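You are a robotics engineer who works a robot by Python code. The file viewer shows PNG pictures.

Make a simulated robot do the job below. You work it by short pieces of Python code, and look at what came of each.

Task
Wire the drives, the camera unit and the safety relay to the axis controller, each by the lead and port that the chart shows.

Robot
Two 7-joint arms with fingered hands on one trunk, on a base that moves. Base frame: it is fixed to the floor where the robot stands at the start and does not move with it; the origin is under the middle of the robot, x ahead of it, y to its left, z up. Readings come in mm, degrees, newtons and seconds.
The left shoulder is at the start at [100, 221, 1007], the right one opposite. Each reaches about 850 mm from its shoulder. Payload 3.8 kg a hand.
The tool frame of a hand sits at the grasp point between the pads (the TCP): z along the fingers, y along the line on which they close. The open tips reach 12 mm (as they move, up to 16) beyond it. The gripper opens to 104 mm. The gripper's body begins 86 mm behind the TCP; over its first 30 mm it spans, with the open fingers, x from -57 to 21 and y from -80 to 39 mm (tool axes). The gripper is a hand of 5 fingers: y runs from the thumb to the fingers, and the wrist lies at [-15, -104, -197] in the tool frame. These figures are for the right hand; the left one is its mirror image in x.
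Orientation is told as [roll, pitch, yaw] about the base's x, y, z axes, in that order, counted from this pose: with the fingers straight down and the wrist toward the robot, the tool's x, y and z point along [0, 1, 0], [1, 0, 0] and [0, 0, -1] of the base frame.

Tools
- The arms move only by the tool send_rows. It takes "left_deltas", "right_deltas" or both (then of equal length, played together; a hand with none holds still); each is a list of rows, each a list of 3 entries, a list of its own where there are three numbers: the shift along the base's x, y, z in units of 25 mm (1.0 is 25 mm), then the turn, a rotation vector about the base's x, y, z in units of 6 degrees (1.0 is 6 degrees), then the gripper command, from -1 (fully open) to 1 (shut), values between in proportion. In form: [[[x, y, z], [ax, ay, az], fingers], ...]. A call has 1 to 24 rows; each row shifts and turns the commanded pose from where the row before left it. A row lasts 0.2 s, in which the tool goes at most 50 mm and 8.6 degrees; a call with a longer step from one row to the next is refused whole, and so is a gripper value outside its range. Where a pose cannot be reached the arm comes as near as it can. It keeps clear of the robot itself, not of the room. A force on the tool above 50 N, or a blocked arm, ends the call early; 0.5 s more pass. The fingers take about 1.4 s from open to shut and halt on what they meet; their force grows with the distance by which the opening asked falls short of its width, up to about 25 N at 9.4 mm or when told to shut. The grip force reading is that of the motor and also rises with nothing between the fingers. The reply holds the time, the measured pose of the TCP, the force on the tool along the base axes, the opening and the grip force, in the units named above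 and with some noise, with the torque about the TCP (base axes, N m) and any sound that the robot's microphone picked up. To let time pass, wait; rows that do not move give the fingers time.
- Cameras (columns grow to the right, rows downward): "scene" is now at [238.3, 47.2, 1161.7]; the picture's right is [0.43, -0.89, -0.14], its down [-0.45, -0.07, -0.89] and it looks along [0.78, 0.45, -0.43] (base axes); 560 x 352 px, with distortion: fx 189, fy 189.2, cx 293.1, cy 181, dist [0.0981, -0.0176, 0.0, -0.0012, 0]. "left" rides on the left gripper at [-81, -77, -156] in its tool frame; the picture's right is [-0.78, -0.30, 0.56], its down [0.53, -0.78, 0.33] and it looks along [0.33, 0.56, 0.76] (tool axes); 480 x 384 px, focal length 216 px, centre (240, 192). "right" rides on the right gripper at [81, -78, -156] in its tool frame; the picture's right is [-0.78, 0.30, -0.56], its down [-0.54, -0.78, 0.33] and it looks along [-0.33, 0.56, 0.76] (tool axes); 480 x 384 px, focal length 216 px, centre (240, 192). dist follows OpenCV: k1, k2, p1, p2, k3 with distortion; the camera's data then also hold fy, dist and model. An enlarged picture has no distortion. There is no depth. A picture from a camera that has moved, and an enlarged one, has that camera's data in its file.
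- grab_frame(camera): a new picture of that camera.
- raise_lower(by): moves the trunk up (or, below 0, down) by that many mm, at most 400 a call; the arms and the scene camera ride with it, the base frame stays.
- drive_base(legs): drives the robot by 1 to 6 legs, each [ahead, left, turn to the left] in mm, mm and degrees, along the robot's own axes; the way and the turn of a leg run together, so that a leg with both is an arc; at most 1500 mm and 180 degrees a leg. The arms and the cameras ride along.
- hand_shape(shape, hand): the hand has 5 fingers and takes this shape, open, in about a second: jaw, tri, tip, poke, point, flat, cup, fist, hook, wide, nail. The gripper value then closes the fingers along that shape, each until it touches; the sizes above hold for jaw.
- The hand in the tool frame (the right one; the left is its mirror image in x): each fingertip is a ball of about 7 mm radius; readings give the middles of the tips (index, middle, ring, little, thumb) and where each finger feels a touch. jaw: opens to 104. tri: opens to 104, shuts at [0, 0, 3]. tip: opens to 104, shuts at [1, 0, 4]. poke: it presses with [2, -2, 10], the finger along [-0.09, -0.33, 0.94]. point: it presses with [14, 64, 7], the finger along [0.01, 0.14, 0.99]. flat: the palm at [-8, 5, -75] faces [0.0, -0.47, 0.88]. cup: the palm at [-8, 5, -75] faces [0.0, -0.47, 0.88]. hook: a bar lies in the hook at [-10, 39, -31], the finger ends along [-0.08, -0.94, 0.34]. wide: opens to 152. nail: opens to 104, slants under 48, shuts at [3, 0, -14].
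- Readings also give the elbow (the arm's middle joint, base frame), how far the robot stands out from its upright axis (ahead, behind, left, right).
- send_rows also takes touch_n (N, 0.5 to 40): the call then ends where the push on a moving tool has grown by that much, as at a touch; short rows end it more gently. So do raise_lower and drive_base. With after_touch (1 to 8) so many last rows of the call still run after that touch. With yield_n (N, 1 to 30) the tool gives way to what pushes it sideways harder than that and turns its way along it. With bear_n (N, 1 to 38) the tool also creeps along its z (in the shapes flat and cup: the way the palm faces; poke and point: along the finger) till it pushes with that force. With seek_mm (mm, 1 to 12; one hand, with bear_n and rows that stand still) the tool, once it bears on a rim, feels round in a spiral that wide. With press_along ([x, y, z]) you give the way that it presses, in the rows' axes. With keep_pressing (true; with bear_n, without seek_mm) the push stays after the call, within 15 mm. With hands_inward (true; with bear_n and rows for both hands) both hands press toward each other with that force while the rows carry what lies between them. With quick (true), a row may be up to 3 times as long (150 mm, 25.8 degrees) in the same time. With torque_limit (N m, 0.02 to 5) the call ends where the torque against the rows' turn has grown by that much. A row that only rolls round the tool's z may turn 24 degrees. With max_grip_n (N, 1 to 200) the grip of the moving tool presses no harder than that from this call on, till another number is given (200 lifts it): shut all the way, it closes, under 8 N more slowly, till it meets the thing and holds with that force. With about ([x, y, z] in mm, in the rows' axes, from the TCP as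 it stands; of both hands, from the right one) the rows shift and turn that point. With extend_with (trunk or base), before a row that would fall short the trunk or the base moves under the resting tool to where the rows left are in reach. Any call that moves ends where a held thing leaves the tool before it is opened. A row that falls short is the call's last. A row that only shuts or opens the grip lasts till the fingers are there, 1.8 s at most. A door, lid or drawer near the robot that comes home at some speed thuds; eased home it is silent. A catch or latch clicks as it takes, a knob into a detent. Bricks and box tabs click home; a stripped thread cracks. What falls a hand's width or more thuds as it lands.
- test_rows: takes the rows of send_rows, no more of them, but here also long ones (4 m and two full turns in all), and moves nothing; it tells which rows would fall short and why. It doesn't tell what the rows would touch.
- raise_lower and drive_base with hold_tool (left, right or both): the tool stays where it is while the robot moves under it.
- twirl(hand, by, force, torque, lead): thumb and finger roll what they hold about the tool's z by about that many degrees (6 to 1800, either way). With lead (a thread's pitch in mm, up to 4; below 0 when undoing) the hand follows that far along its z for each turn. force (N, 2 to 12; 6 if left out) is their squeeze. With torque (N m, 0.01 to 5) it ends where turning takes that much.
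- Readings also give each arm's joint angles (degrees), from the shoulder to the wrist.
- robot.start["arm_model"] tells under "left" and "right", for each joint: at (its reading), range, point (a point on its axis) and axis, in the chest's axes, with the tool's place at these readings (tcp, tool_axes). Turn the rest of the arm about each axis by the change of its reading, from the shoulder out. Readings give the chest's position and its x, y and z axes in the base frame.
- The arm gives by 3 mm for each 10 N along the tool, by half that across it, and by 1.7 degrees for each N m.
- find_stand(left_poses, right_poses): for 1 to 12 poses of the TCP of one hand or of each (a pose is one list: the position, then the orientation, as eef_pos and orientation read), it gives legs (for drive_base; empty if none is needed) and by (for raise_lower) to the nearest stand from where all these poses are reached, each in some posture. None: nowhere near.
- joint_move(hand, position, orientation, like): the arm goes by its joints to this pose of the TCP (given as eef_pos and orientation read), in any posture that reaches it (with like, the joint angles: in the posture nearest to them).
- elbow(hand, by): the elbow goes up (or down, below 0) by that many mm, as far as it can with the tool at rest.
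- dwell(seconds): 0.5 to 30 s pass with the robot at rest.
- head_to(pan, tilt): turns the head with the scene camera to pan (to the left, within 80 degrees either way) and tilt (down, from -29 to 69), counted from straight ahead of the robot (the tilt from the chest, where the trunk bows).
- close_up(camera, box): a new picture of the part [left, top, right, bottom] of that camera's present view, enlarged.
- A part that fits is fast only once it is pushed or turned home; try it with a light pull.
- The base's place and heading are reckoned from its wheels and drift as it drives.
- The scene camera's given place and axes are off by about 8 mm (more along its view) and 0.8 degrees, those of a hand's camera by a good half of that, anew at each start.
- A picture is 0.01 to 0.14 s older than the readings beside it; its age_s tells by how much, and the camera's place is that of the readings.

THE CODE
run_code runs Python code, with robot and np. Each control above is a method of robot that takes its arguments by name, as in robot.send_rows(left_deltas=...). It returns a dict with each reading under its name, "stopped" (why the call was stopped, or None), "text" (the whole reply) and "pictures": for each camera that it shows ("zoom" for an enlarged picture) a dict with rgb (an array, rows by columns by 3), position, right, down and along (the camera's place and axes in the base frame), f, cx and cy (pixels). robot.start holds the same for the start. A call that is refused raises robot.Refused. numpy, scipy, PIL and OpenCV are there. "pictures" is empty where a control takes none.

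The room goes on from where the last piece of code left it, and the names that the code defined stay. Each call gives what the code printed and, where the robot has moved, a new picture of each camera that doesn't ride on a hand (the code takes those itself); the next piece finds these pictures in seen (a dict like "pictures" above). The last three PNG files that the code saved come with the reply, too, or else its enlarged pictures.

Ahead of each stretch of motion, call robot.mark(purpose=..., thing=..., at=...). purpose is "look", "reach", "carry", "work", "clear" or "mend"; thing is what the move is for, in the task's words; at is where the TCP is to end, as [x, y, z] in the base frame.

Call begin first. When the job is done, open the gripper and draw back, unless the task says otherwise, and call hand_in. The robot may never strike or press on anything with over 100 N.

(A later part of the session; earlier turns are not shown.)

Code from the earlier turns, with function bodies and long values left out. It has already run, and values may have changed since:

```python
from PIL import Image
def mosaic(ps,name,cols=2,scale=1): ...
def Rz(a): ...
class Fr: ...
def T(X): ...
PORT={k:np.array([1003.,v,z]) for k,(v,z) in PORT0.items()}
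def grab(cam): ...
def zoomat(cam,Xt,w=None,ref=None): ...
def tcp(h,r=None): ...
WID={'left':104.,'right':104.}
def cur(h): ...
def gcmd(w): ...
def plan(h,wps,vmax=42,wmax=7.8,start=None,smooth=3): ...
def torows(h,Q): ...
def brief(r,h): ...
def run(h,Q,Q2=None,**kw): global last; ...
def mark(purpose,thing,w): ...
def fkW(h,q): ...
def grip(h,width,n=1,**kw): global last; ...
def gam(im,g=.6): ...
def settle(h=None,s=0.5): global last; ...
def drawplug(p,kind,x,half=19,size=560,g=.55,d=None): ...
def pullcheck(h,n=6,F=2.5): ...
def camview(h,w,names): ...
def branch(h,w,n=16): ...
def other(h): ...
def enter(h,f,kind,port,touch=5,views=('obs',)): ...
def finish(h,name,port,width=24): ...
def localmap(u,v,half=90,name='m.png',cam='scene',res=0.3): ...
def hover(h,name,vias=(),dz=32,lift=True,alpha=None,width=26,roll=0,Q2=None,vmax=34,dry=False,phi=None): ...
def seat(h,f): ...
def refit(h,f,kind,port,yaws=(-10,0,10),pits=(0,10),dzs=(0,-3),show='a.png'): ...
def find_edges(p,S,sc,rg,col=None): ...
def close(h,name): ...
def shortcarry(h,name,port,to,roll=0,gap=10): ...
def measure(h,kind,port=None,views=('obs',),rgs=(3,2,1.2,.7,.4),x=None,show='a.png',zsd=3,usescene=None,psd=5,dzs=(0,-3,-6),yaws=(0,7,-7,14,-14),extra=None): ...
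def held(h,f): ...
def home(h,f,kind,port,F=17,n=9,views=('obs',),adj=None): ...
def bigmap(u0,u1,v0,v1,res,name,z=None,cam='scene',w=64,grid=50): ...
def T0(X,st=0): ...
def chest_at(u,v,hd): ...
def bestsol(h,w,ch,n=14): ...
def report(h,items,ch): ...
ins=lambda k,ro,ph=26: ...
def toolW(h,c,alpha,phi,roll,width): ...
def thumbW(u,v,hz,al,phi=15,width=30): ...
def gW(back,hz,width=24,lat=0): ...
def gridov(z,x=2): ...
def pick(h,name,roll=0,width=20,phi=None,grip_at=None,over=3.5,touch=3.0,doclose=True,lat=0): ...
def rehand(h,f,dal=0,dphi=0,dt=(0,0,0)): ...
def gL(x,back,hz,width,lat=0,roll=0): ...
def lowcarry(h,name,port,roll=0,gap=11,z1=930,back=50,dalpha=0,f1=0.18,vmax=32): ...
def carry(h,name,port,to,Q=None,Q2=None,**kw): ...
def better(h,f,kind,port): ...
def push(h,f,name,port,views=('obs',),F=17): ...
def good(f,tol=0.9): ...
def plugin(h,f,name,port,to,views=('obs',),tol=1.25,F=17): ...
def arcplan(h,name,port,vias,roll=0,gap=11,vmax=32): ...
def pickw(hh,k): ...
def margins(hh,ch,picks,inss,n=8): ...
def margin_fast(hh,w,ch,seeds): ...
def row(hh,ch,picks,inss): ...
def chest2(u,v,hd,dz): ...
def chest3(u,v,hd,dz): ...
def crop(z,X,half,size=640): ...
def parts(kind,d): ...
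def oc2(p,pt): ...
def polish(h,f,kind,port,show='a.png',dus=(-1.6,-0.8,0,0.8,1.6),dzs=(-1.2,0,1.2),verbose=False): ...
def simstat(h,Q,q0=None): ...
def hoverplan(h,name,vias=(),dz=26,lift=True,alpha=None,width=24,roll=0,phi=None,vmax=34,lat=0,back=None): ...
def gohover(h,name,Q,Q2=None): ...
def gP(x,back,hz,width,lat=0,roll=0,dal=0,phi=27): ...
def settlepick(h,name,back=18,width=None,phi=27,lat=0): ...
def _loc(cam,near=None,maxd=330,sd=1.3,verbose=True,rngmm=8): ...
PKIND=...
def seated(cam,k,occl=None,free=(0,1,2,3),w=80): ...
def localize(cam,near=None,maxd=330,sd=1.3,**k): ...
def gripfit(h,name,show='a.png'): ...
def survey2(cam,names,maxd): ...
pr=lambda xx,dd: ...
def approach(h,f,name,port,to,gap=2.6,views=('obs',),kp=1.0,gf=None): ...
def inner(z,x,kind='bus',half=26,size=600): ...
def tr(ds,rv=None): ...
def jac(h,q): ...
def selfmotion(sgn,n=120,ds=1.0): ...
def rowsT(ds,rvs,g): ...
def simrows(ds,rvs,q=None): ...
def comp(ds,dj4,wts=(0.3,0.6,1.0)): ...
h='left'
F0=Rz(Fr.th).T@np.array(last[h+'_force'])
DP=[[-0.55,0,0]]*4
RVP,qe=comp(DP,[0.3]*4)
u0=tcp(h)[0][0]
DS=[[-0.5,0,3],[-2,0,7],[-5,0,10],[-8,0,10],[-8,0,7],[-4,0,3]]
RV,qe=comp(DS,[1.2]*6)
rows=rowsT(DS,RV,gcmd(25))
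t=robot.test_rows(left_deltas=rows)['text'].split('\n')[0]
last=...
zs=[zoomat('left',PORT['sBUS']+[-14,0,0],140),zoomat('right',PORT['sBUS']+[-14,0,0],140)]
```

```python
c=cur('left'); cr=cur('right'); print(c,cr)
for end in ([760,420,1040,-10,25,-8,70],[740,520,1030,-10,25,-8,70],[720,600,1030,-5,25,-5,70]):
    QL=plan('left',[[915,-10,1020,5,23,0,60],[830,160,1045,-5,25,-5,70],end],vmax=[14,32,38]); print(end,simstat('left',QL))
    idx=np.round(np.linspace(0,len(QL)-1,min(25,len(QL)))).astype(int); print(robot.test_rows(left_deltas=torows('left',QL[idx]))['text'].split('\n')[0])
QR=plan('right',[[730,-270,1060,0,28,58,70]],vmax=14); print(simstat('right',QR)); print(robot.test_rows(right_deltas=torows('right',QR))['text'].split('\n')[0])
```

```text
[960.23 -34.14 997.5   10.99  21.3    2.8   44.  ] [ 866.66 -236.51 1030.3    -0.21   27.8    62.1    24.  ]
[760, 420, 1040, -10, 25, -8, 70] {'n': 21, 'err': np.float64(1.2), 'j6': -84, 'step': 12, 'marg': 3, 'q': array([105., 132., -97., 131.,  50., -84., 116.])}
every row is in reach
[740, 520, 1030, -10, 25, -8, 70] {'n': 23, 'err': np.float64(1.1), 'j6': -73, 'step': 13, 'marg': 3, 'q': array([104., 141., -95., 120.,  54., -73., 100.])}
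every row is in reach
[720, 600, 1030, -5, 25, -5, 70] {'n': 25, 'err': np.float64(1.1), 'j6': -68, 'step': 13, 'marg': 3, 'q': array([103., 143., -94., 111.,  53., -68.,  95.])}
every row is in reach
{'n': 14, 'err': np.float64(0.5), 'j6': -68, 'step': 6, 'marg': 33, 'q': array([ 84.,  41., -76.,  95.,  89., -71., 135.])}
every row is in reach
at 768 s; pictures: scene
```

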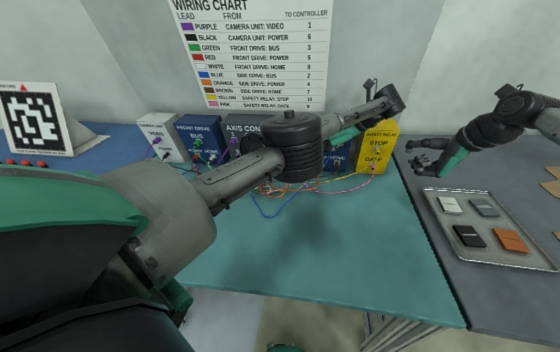

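```python
ref=grab('scene'); cam=T(ref['position']); print(cam)
def clearance(q):
    p,R,pt=fkW('left',q); segs=[(pt[1],pt[3],75),(pt[3],pt[5],55),(pt[5],pt[6],50),(pt[6],p,55),(p+R@np.array([-81,-77,-156]),p+R@np.array([-40,-77,-156]),30)]
    m=1e9
    for k,P in PORT.items():
        L=cam+(P-cam)*np.linspace(0,1,80)[:,None]
        for a,b,r in segs:
            S_=a+(b-a)*np.linspace(0,1,15)[:,None]; m=min(m,np.linalg.norm(L[:,None]-S_[None],axis=2).min()-r)
    return round(m)
cands={}
for end in ([760,330,980,-45,25,-10,70],[720,400,970,-45,25,-10,70],[720,450,970,-35,25,-10,70],[740,520,980,-20,25,-8,70],[740,300,960,-65,25,-18,70],[700,500,970,-45,25,-10,70]):
    QL=plan('left',[[915,-10,1020,3,23,0,60],[820,150,1025,end[3]*.5,25,end[5]*.8,70],end],vmax=[14,32,34]); s=simstat('left',QL); cands[tuple(end)]=QL; print(end,s,clearance(s['q']))
```

```text
[ 379.98    1.56 1362.7 ]
[760, 330, 980, -45, 25, -10, 70] {'n': 19, 'err': np.float64(0.4), 'j6': -56, 'step': 12, 'marg': 3, 'q': array([  95.,  132., -103.,  133.,   56.,  -56.,   94.])} -25
[720, 400, 970, -45, 25, -10, 70] {'n': 21, 'err': np.float64(0.4), 'j6': -46, 'step': 12, 'marg': 3, 'q': array([  91.,  144., -103.,  130.,   64.,  -46.,   78.])} -7
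[720, 450, 970, -35, 25, -10, 70] {'n': 23, 'err': np.float64(0.5), 'j6': -44, 'step': 12, 'marg': 3, 'q': array([  86.,  144., -101.,  125.,   63.,  -44.,   86.])} 25
[740, 520, 980, -20, 25, -8, 70] {'n': 25, 'err': np.float64(0.4), 'j6': -54, 'step': 12, 'marg': 3, 'q': array([  95.,  141., -101.,  117.,   57.,  -54.,   94.])} 52
[740, 300, 960, -65, 25, -18, 70] {'n': 19, 'err': np.float64(0.4), 'j6': -50, 'step': 15, 'marg': 3, 'q': array([  93.,  129., -103.,  127.,   78.,  -50.,   64.])} -26
[700, 500, 970, -45, 25, -10, 70] {'n': 24, 'err': np.float64(0.5), 'j6': -24, 'step': 13, 'marg': 3, 'q': array([ 68., 144., -99., 114.,  97., -24.,  51.])} 60
at 768 s; pictures: none, as the robot has not moved
```

```python
end=[750,490,980,-24,25,-8,70]
QL=plan('left',[[925,-8,1015,0,23,-2,56],[840,150,1025,-18,25,-8,70],end],vmax=[13,30,34]); s=simstat('left',QL); print(s,clearance(s['q']))
idx=np.round(np.linspace(0,len(QL)-1,min(25,len(QL)))).astype(int); t=robot.test_rows(left_deltas=torows('left',QL[idx]))['text'].split('\n')[0]; print(t)
if 'every row' in t and s['err']<3:
    mark('clear','wired leads',end); run('left',QL,QR)
    for nm,P,w in (('a',[1003,560,935],105),('b',[1003,224,945],100),('c',[1003,-110,935],110)):
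        z=zoomat('scene',np.array(P,float),w); Image.fromarray(gam(z['rgb'],.8)).resize((1100,int(1100*z['rgb'].shape[0]/z['rgb'].shape[1])),Image.LANCZOS).save(nm+'.png')
```

```text
{'n': 24, 'err': np.float64(0.4), 'j6': -49, 'step': 13, 'marg': 3, 'q': array([ 85., 138., -99., 119.,  58., -49.,  99.])} 32
every row is in reach
t772.9 left tcp [749.8 490.8 978.4] a,phi,roll [-23.4  24.5  -8.1] F [-0.7  0.5  0.3] w 69.8 gf 0.1 q [72, 137, -95, 119, 59, -42, 106] elb [ 326.  469. 1301.] | stop: None
   > left joints allow a turn about the tool's z of: [360.0, -120.0]
   > right joints allow a turn about the tool's z of: [80.0, -360.0]
t772.9 right tcp [ 729.8 -267.6 1060.3] a,phi,roll [-0.4 27.5 58. ] F [-0.1 -0.3  1.2] w 70.3 gf 0.0 q [84, 41, -76, 95, 89, -71, 136] elb [ 317. -462. 1196.] | stop: None
   > left joints allow a turn about the tool's z of: [360.0, -120.0]
   > right joints allow a turn about the tool's z of: [80.0, -360.0]
at 773 s; pictures: scene, a.png, b.png, c.png
```

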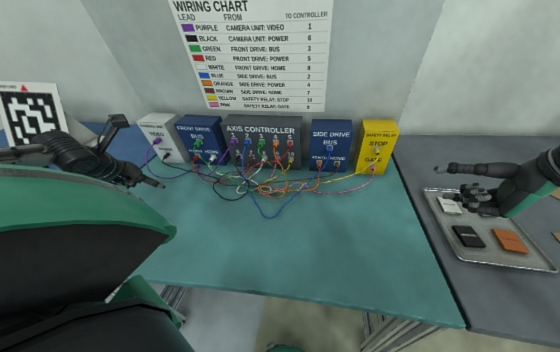

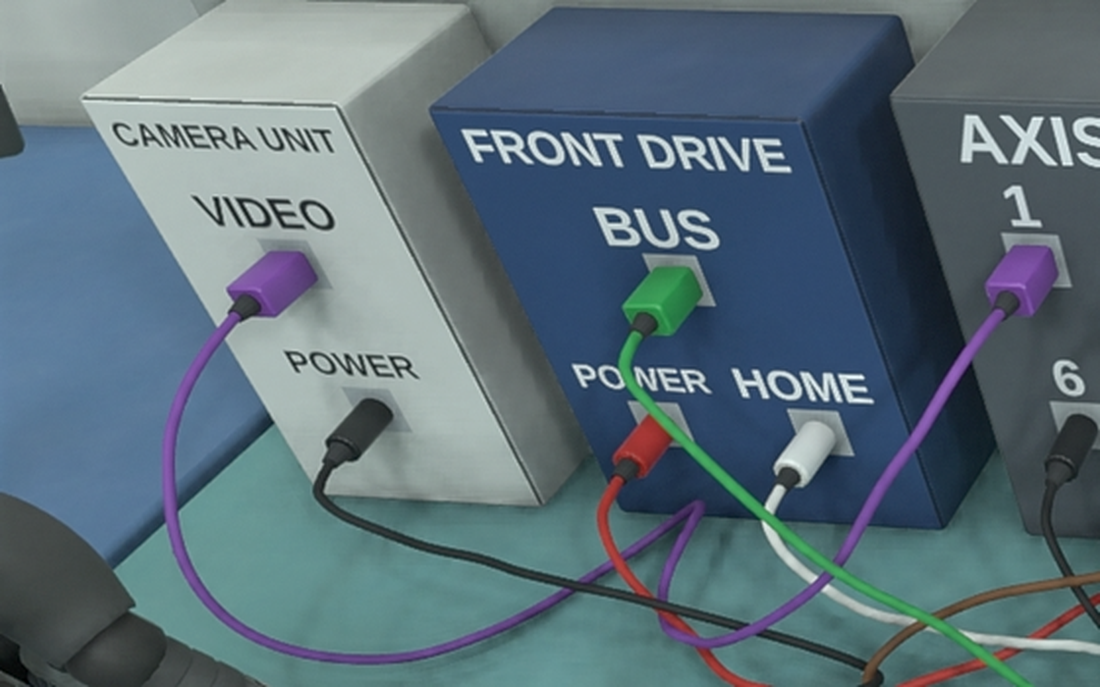

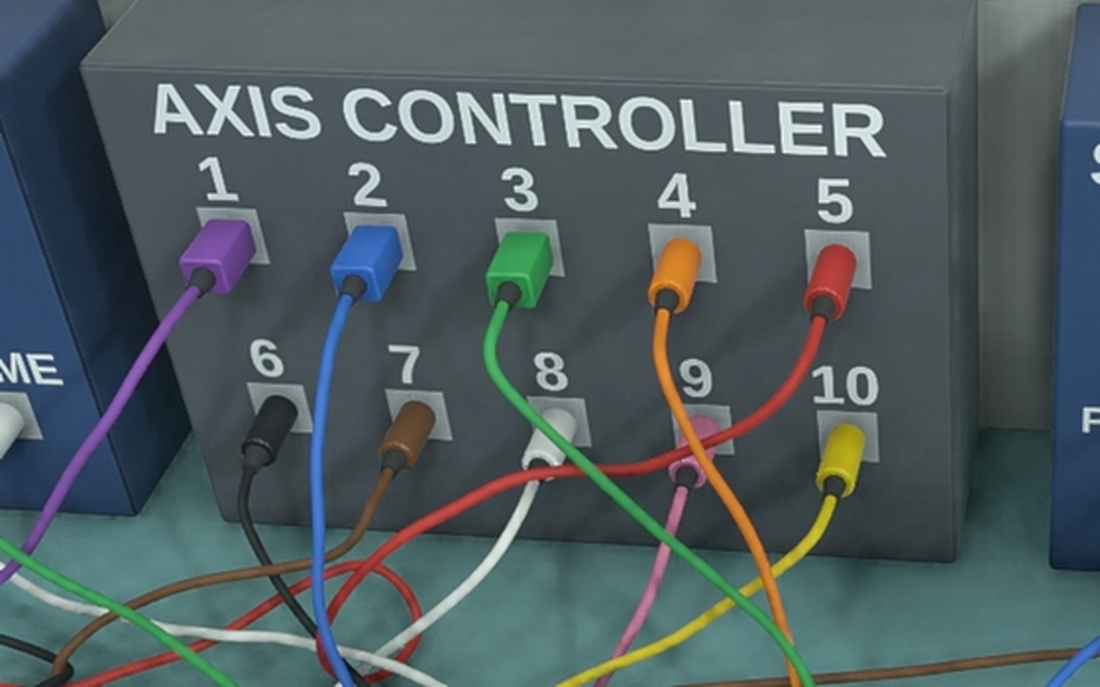

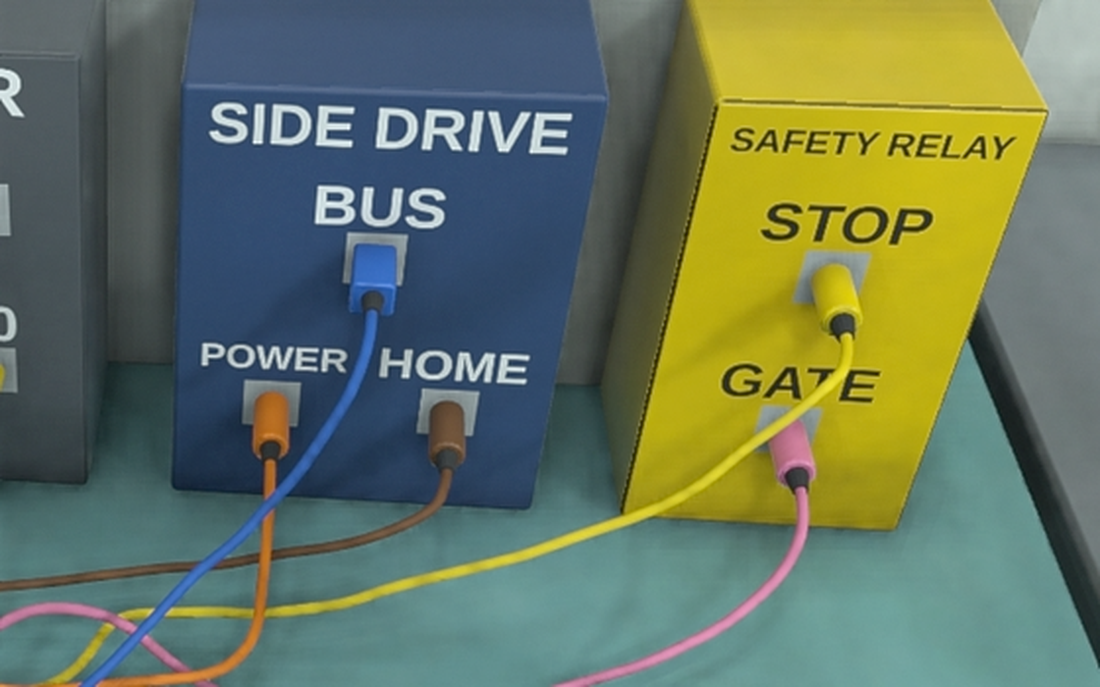

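```python
PKIND.setdefault('fBUS','bus'); PKIND.setdefault('sBUS','bus')
for k in PORT:
    try:
        g=seated('scene',k,w=40); print(k,PKIND[k],'off',g['off'].round(1),'yaw %.1f inl %.2f n %d'%(g['x'][3],g['inl'],g['n']))
    except Exception as e: print(k,'ERR',e)
z=robot.close_up(camera='scene',box=[160,0,345,116])['pictures']['zoom']; Image.fromarray(z['rgb']).resize((1100,int(1100*z['rgb'].shape[0]/z['rgb'].shape[1])),Image.LANCZOS).save('a.png')
z=robot.close_up(camera='scene',box=[125,90,415,272])['pictures']['zoom']; Image.fromarray(gam(z['rgb'],.8)).resize((1200,int(1200*z['rgb'].shape[0]/z['rgb'].shape[1])),Image.LANCZOS).save('b.png')
```

```text
VIDEO video off [0.6 1.  0. ] yaw 1.6 inl 0.90 n 93
cPOW barrel off [ 0.1  1.3 -0. ] yaw 4.8 inl 0.86 n 90
fBUS bus off [ 1.   1.7 -0. ] yaw 2.2 inl 0.74 n 84
fPOW barrel off [ 0.3  0.9 -0. ] yaw 1.6 inl 0.92 n 79
fHOME jack off [ 0.2  0.9 -0. ] yaw 0.6 inl 0.86 n 90
sBUS bus off [-0.4  0.2 -0. ] yaw -0.0 inl 0.64 n 86
sPOW barrel off [ 0.5  0.9 -0. ] yaw 0.8 inl 0.75 n 79
sHOME jack off [ 0.5  0.3 -0. ] yaw -1.3 inl 1.00 n 82
STOP jack off [0.4 0.3 0. ] yaw -2.0 inl 0.85 n 84
GATE jack off [ 0.3  0.6 -0. ] yaw -0.7 inl 0.68 n 79
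1 video off [ 0.1  0.4 -0. ] yaw 0.3 inl 0.63 n 79
6 barrel off [-0.2  1.  -0. ] yaw 1.8 inl 0.77 n 82
2 bus off [ 0.6  0.5 -0. ] yaw 0.2 inl 0.72 n 78
7 jack off [-1.1  0.5 -0. ] yaw -0.5 inl 0.93 n 85
3 bus off [ 0.8  1.2 -0. ] yaw -0.3 inl 0.86 n 79
8 jack off [-0.2  0.6 -0. ] yaw -0.2 inl 0.90 n 77
4 barrel off [ 0.3  0.9 -0. ] yaw 0.9 inl 0.71 n 78
9 jack off [ 0.2  0.8 -0. ] yaw -0.1 inl 0.71 n 69
5 barrel off [ 0.2  0.6 -0. ] yaw -0.4 inl 0.74 n 76
10 jack off [ 1.4  0.6 -0. ] yaw -0.8 inl 0.99 n 83
at 773 s; pictures: a.png, b.png
```

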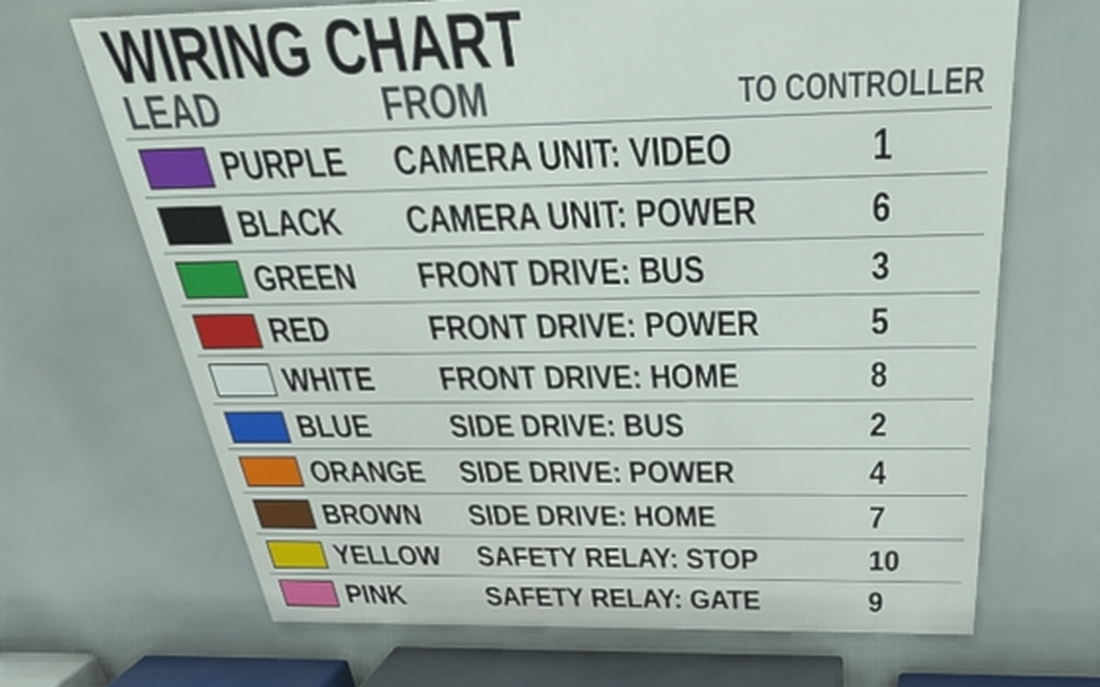

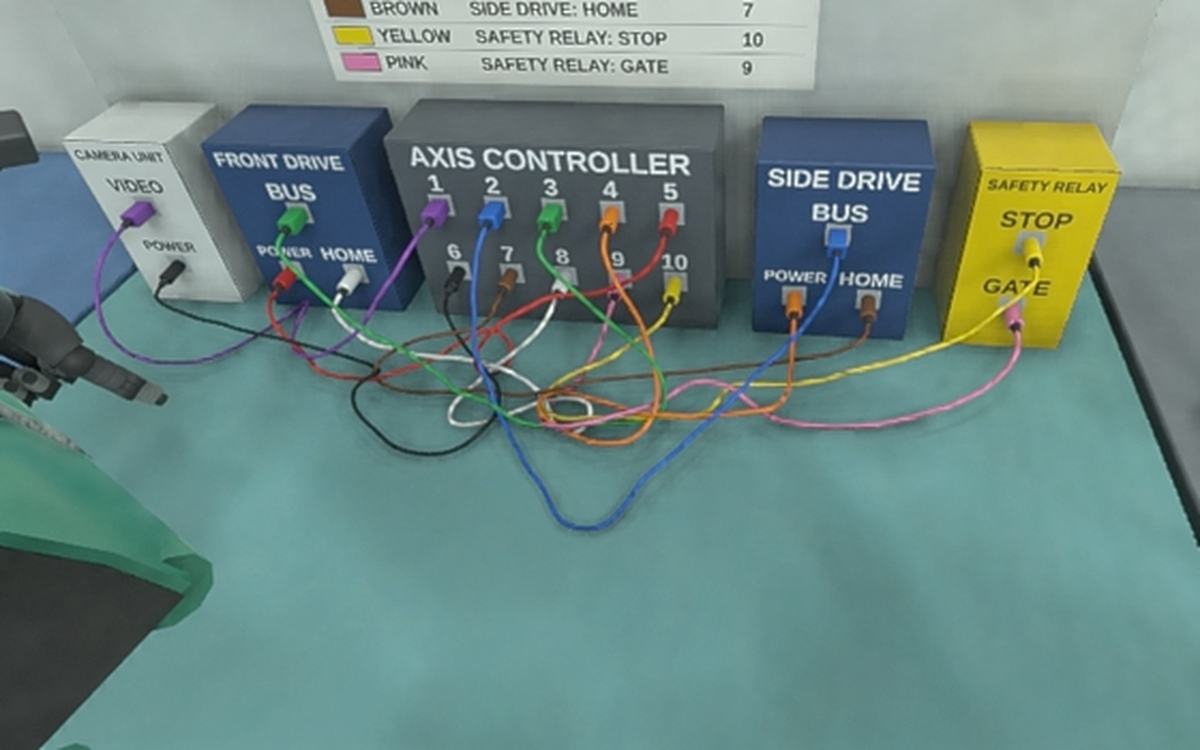

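Request:
hand_in()

```text
Handed in.
```

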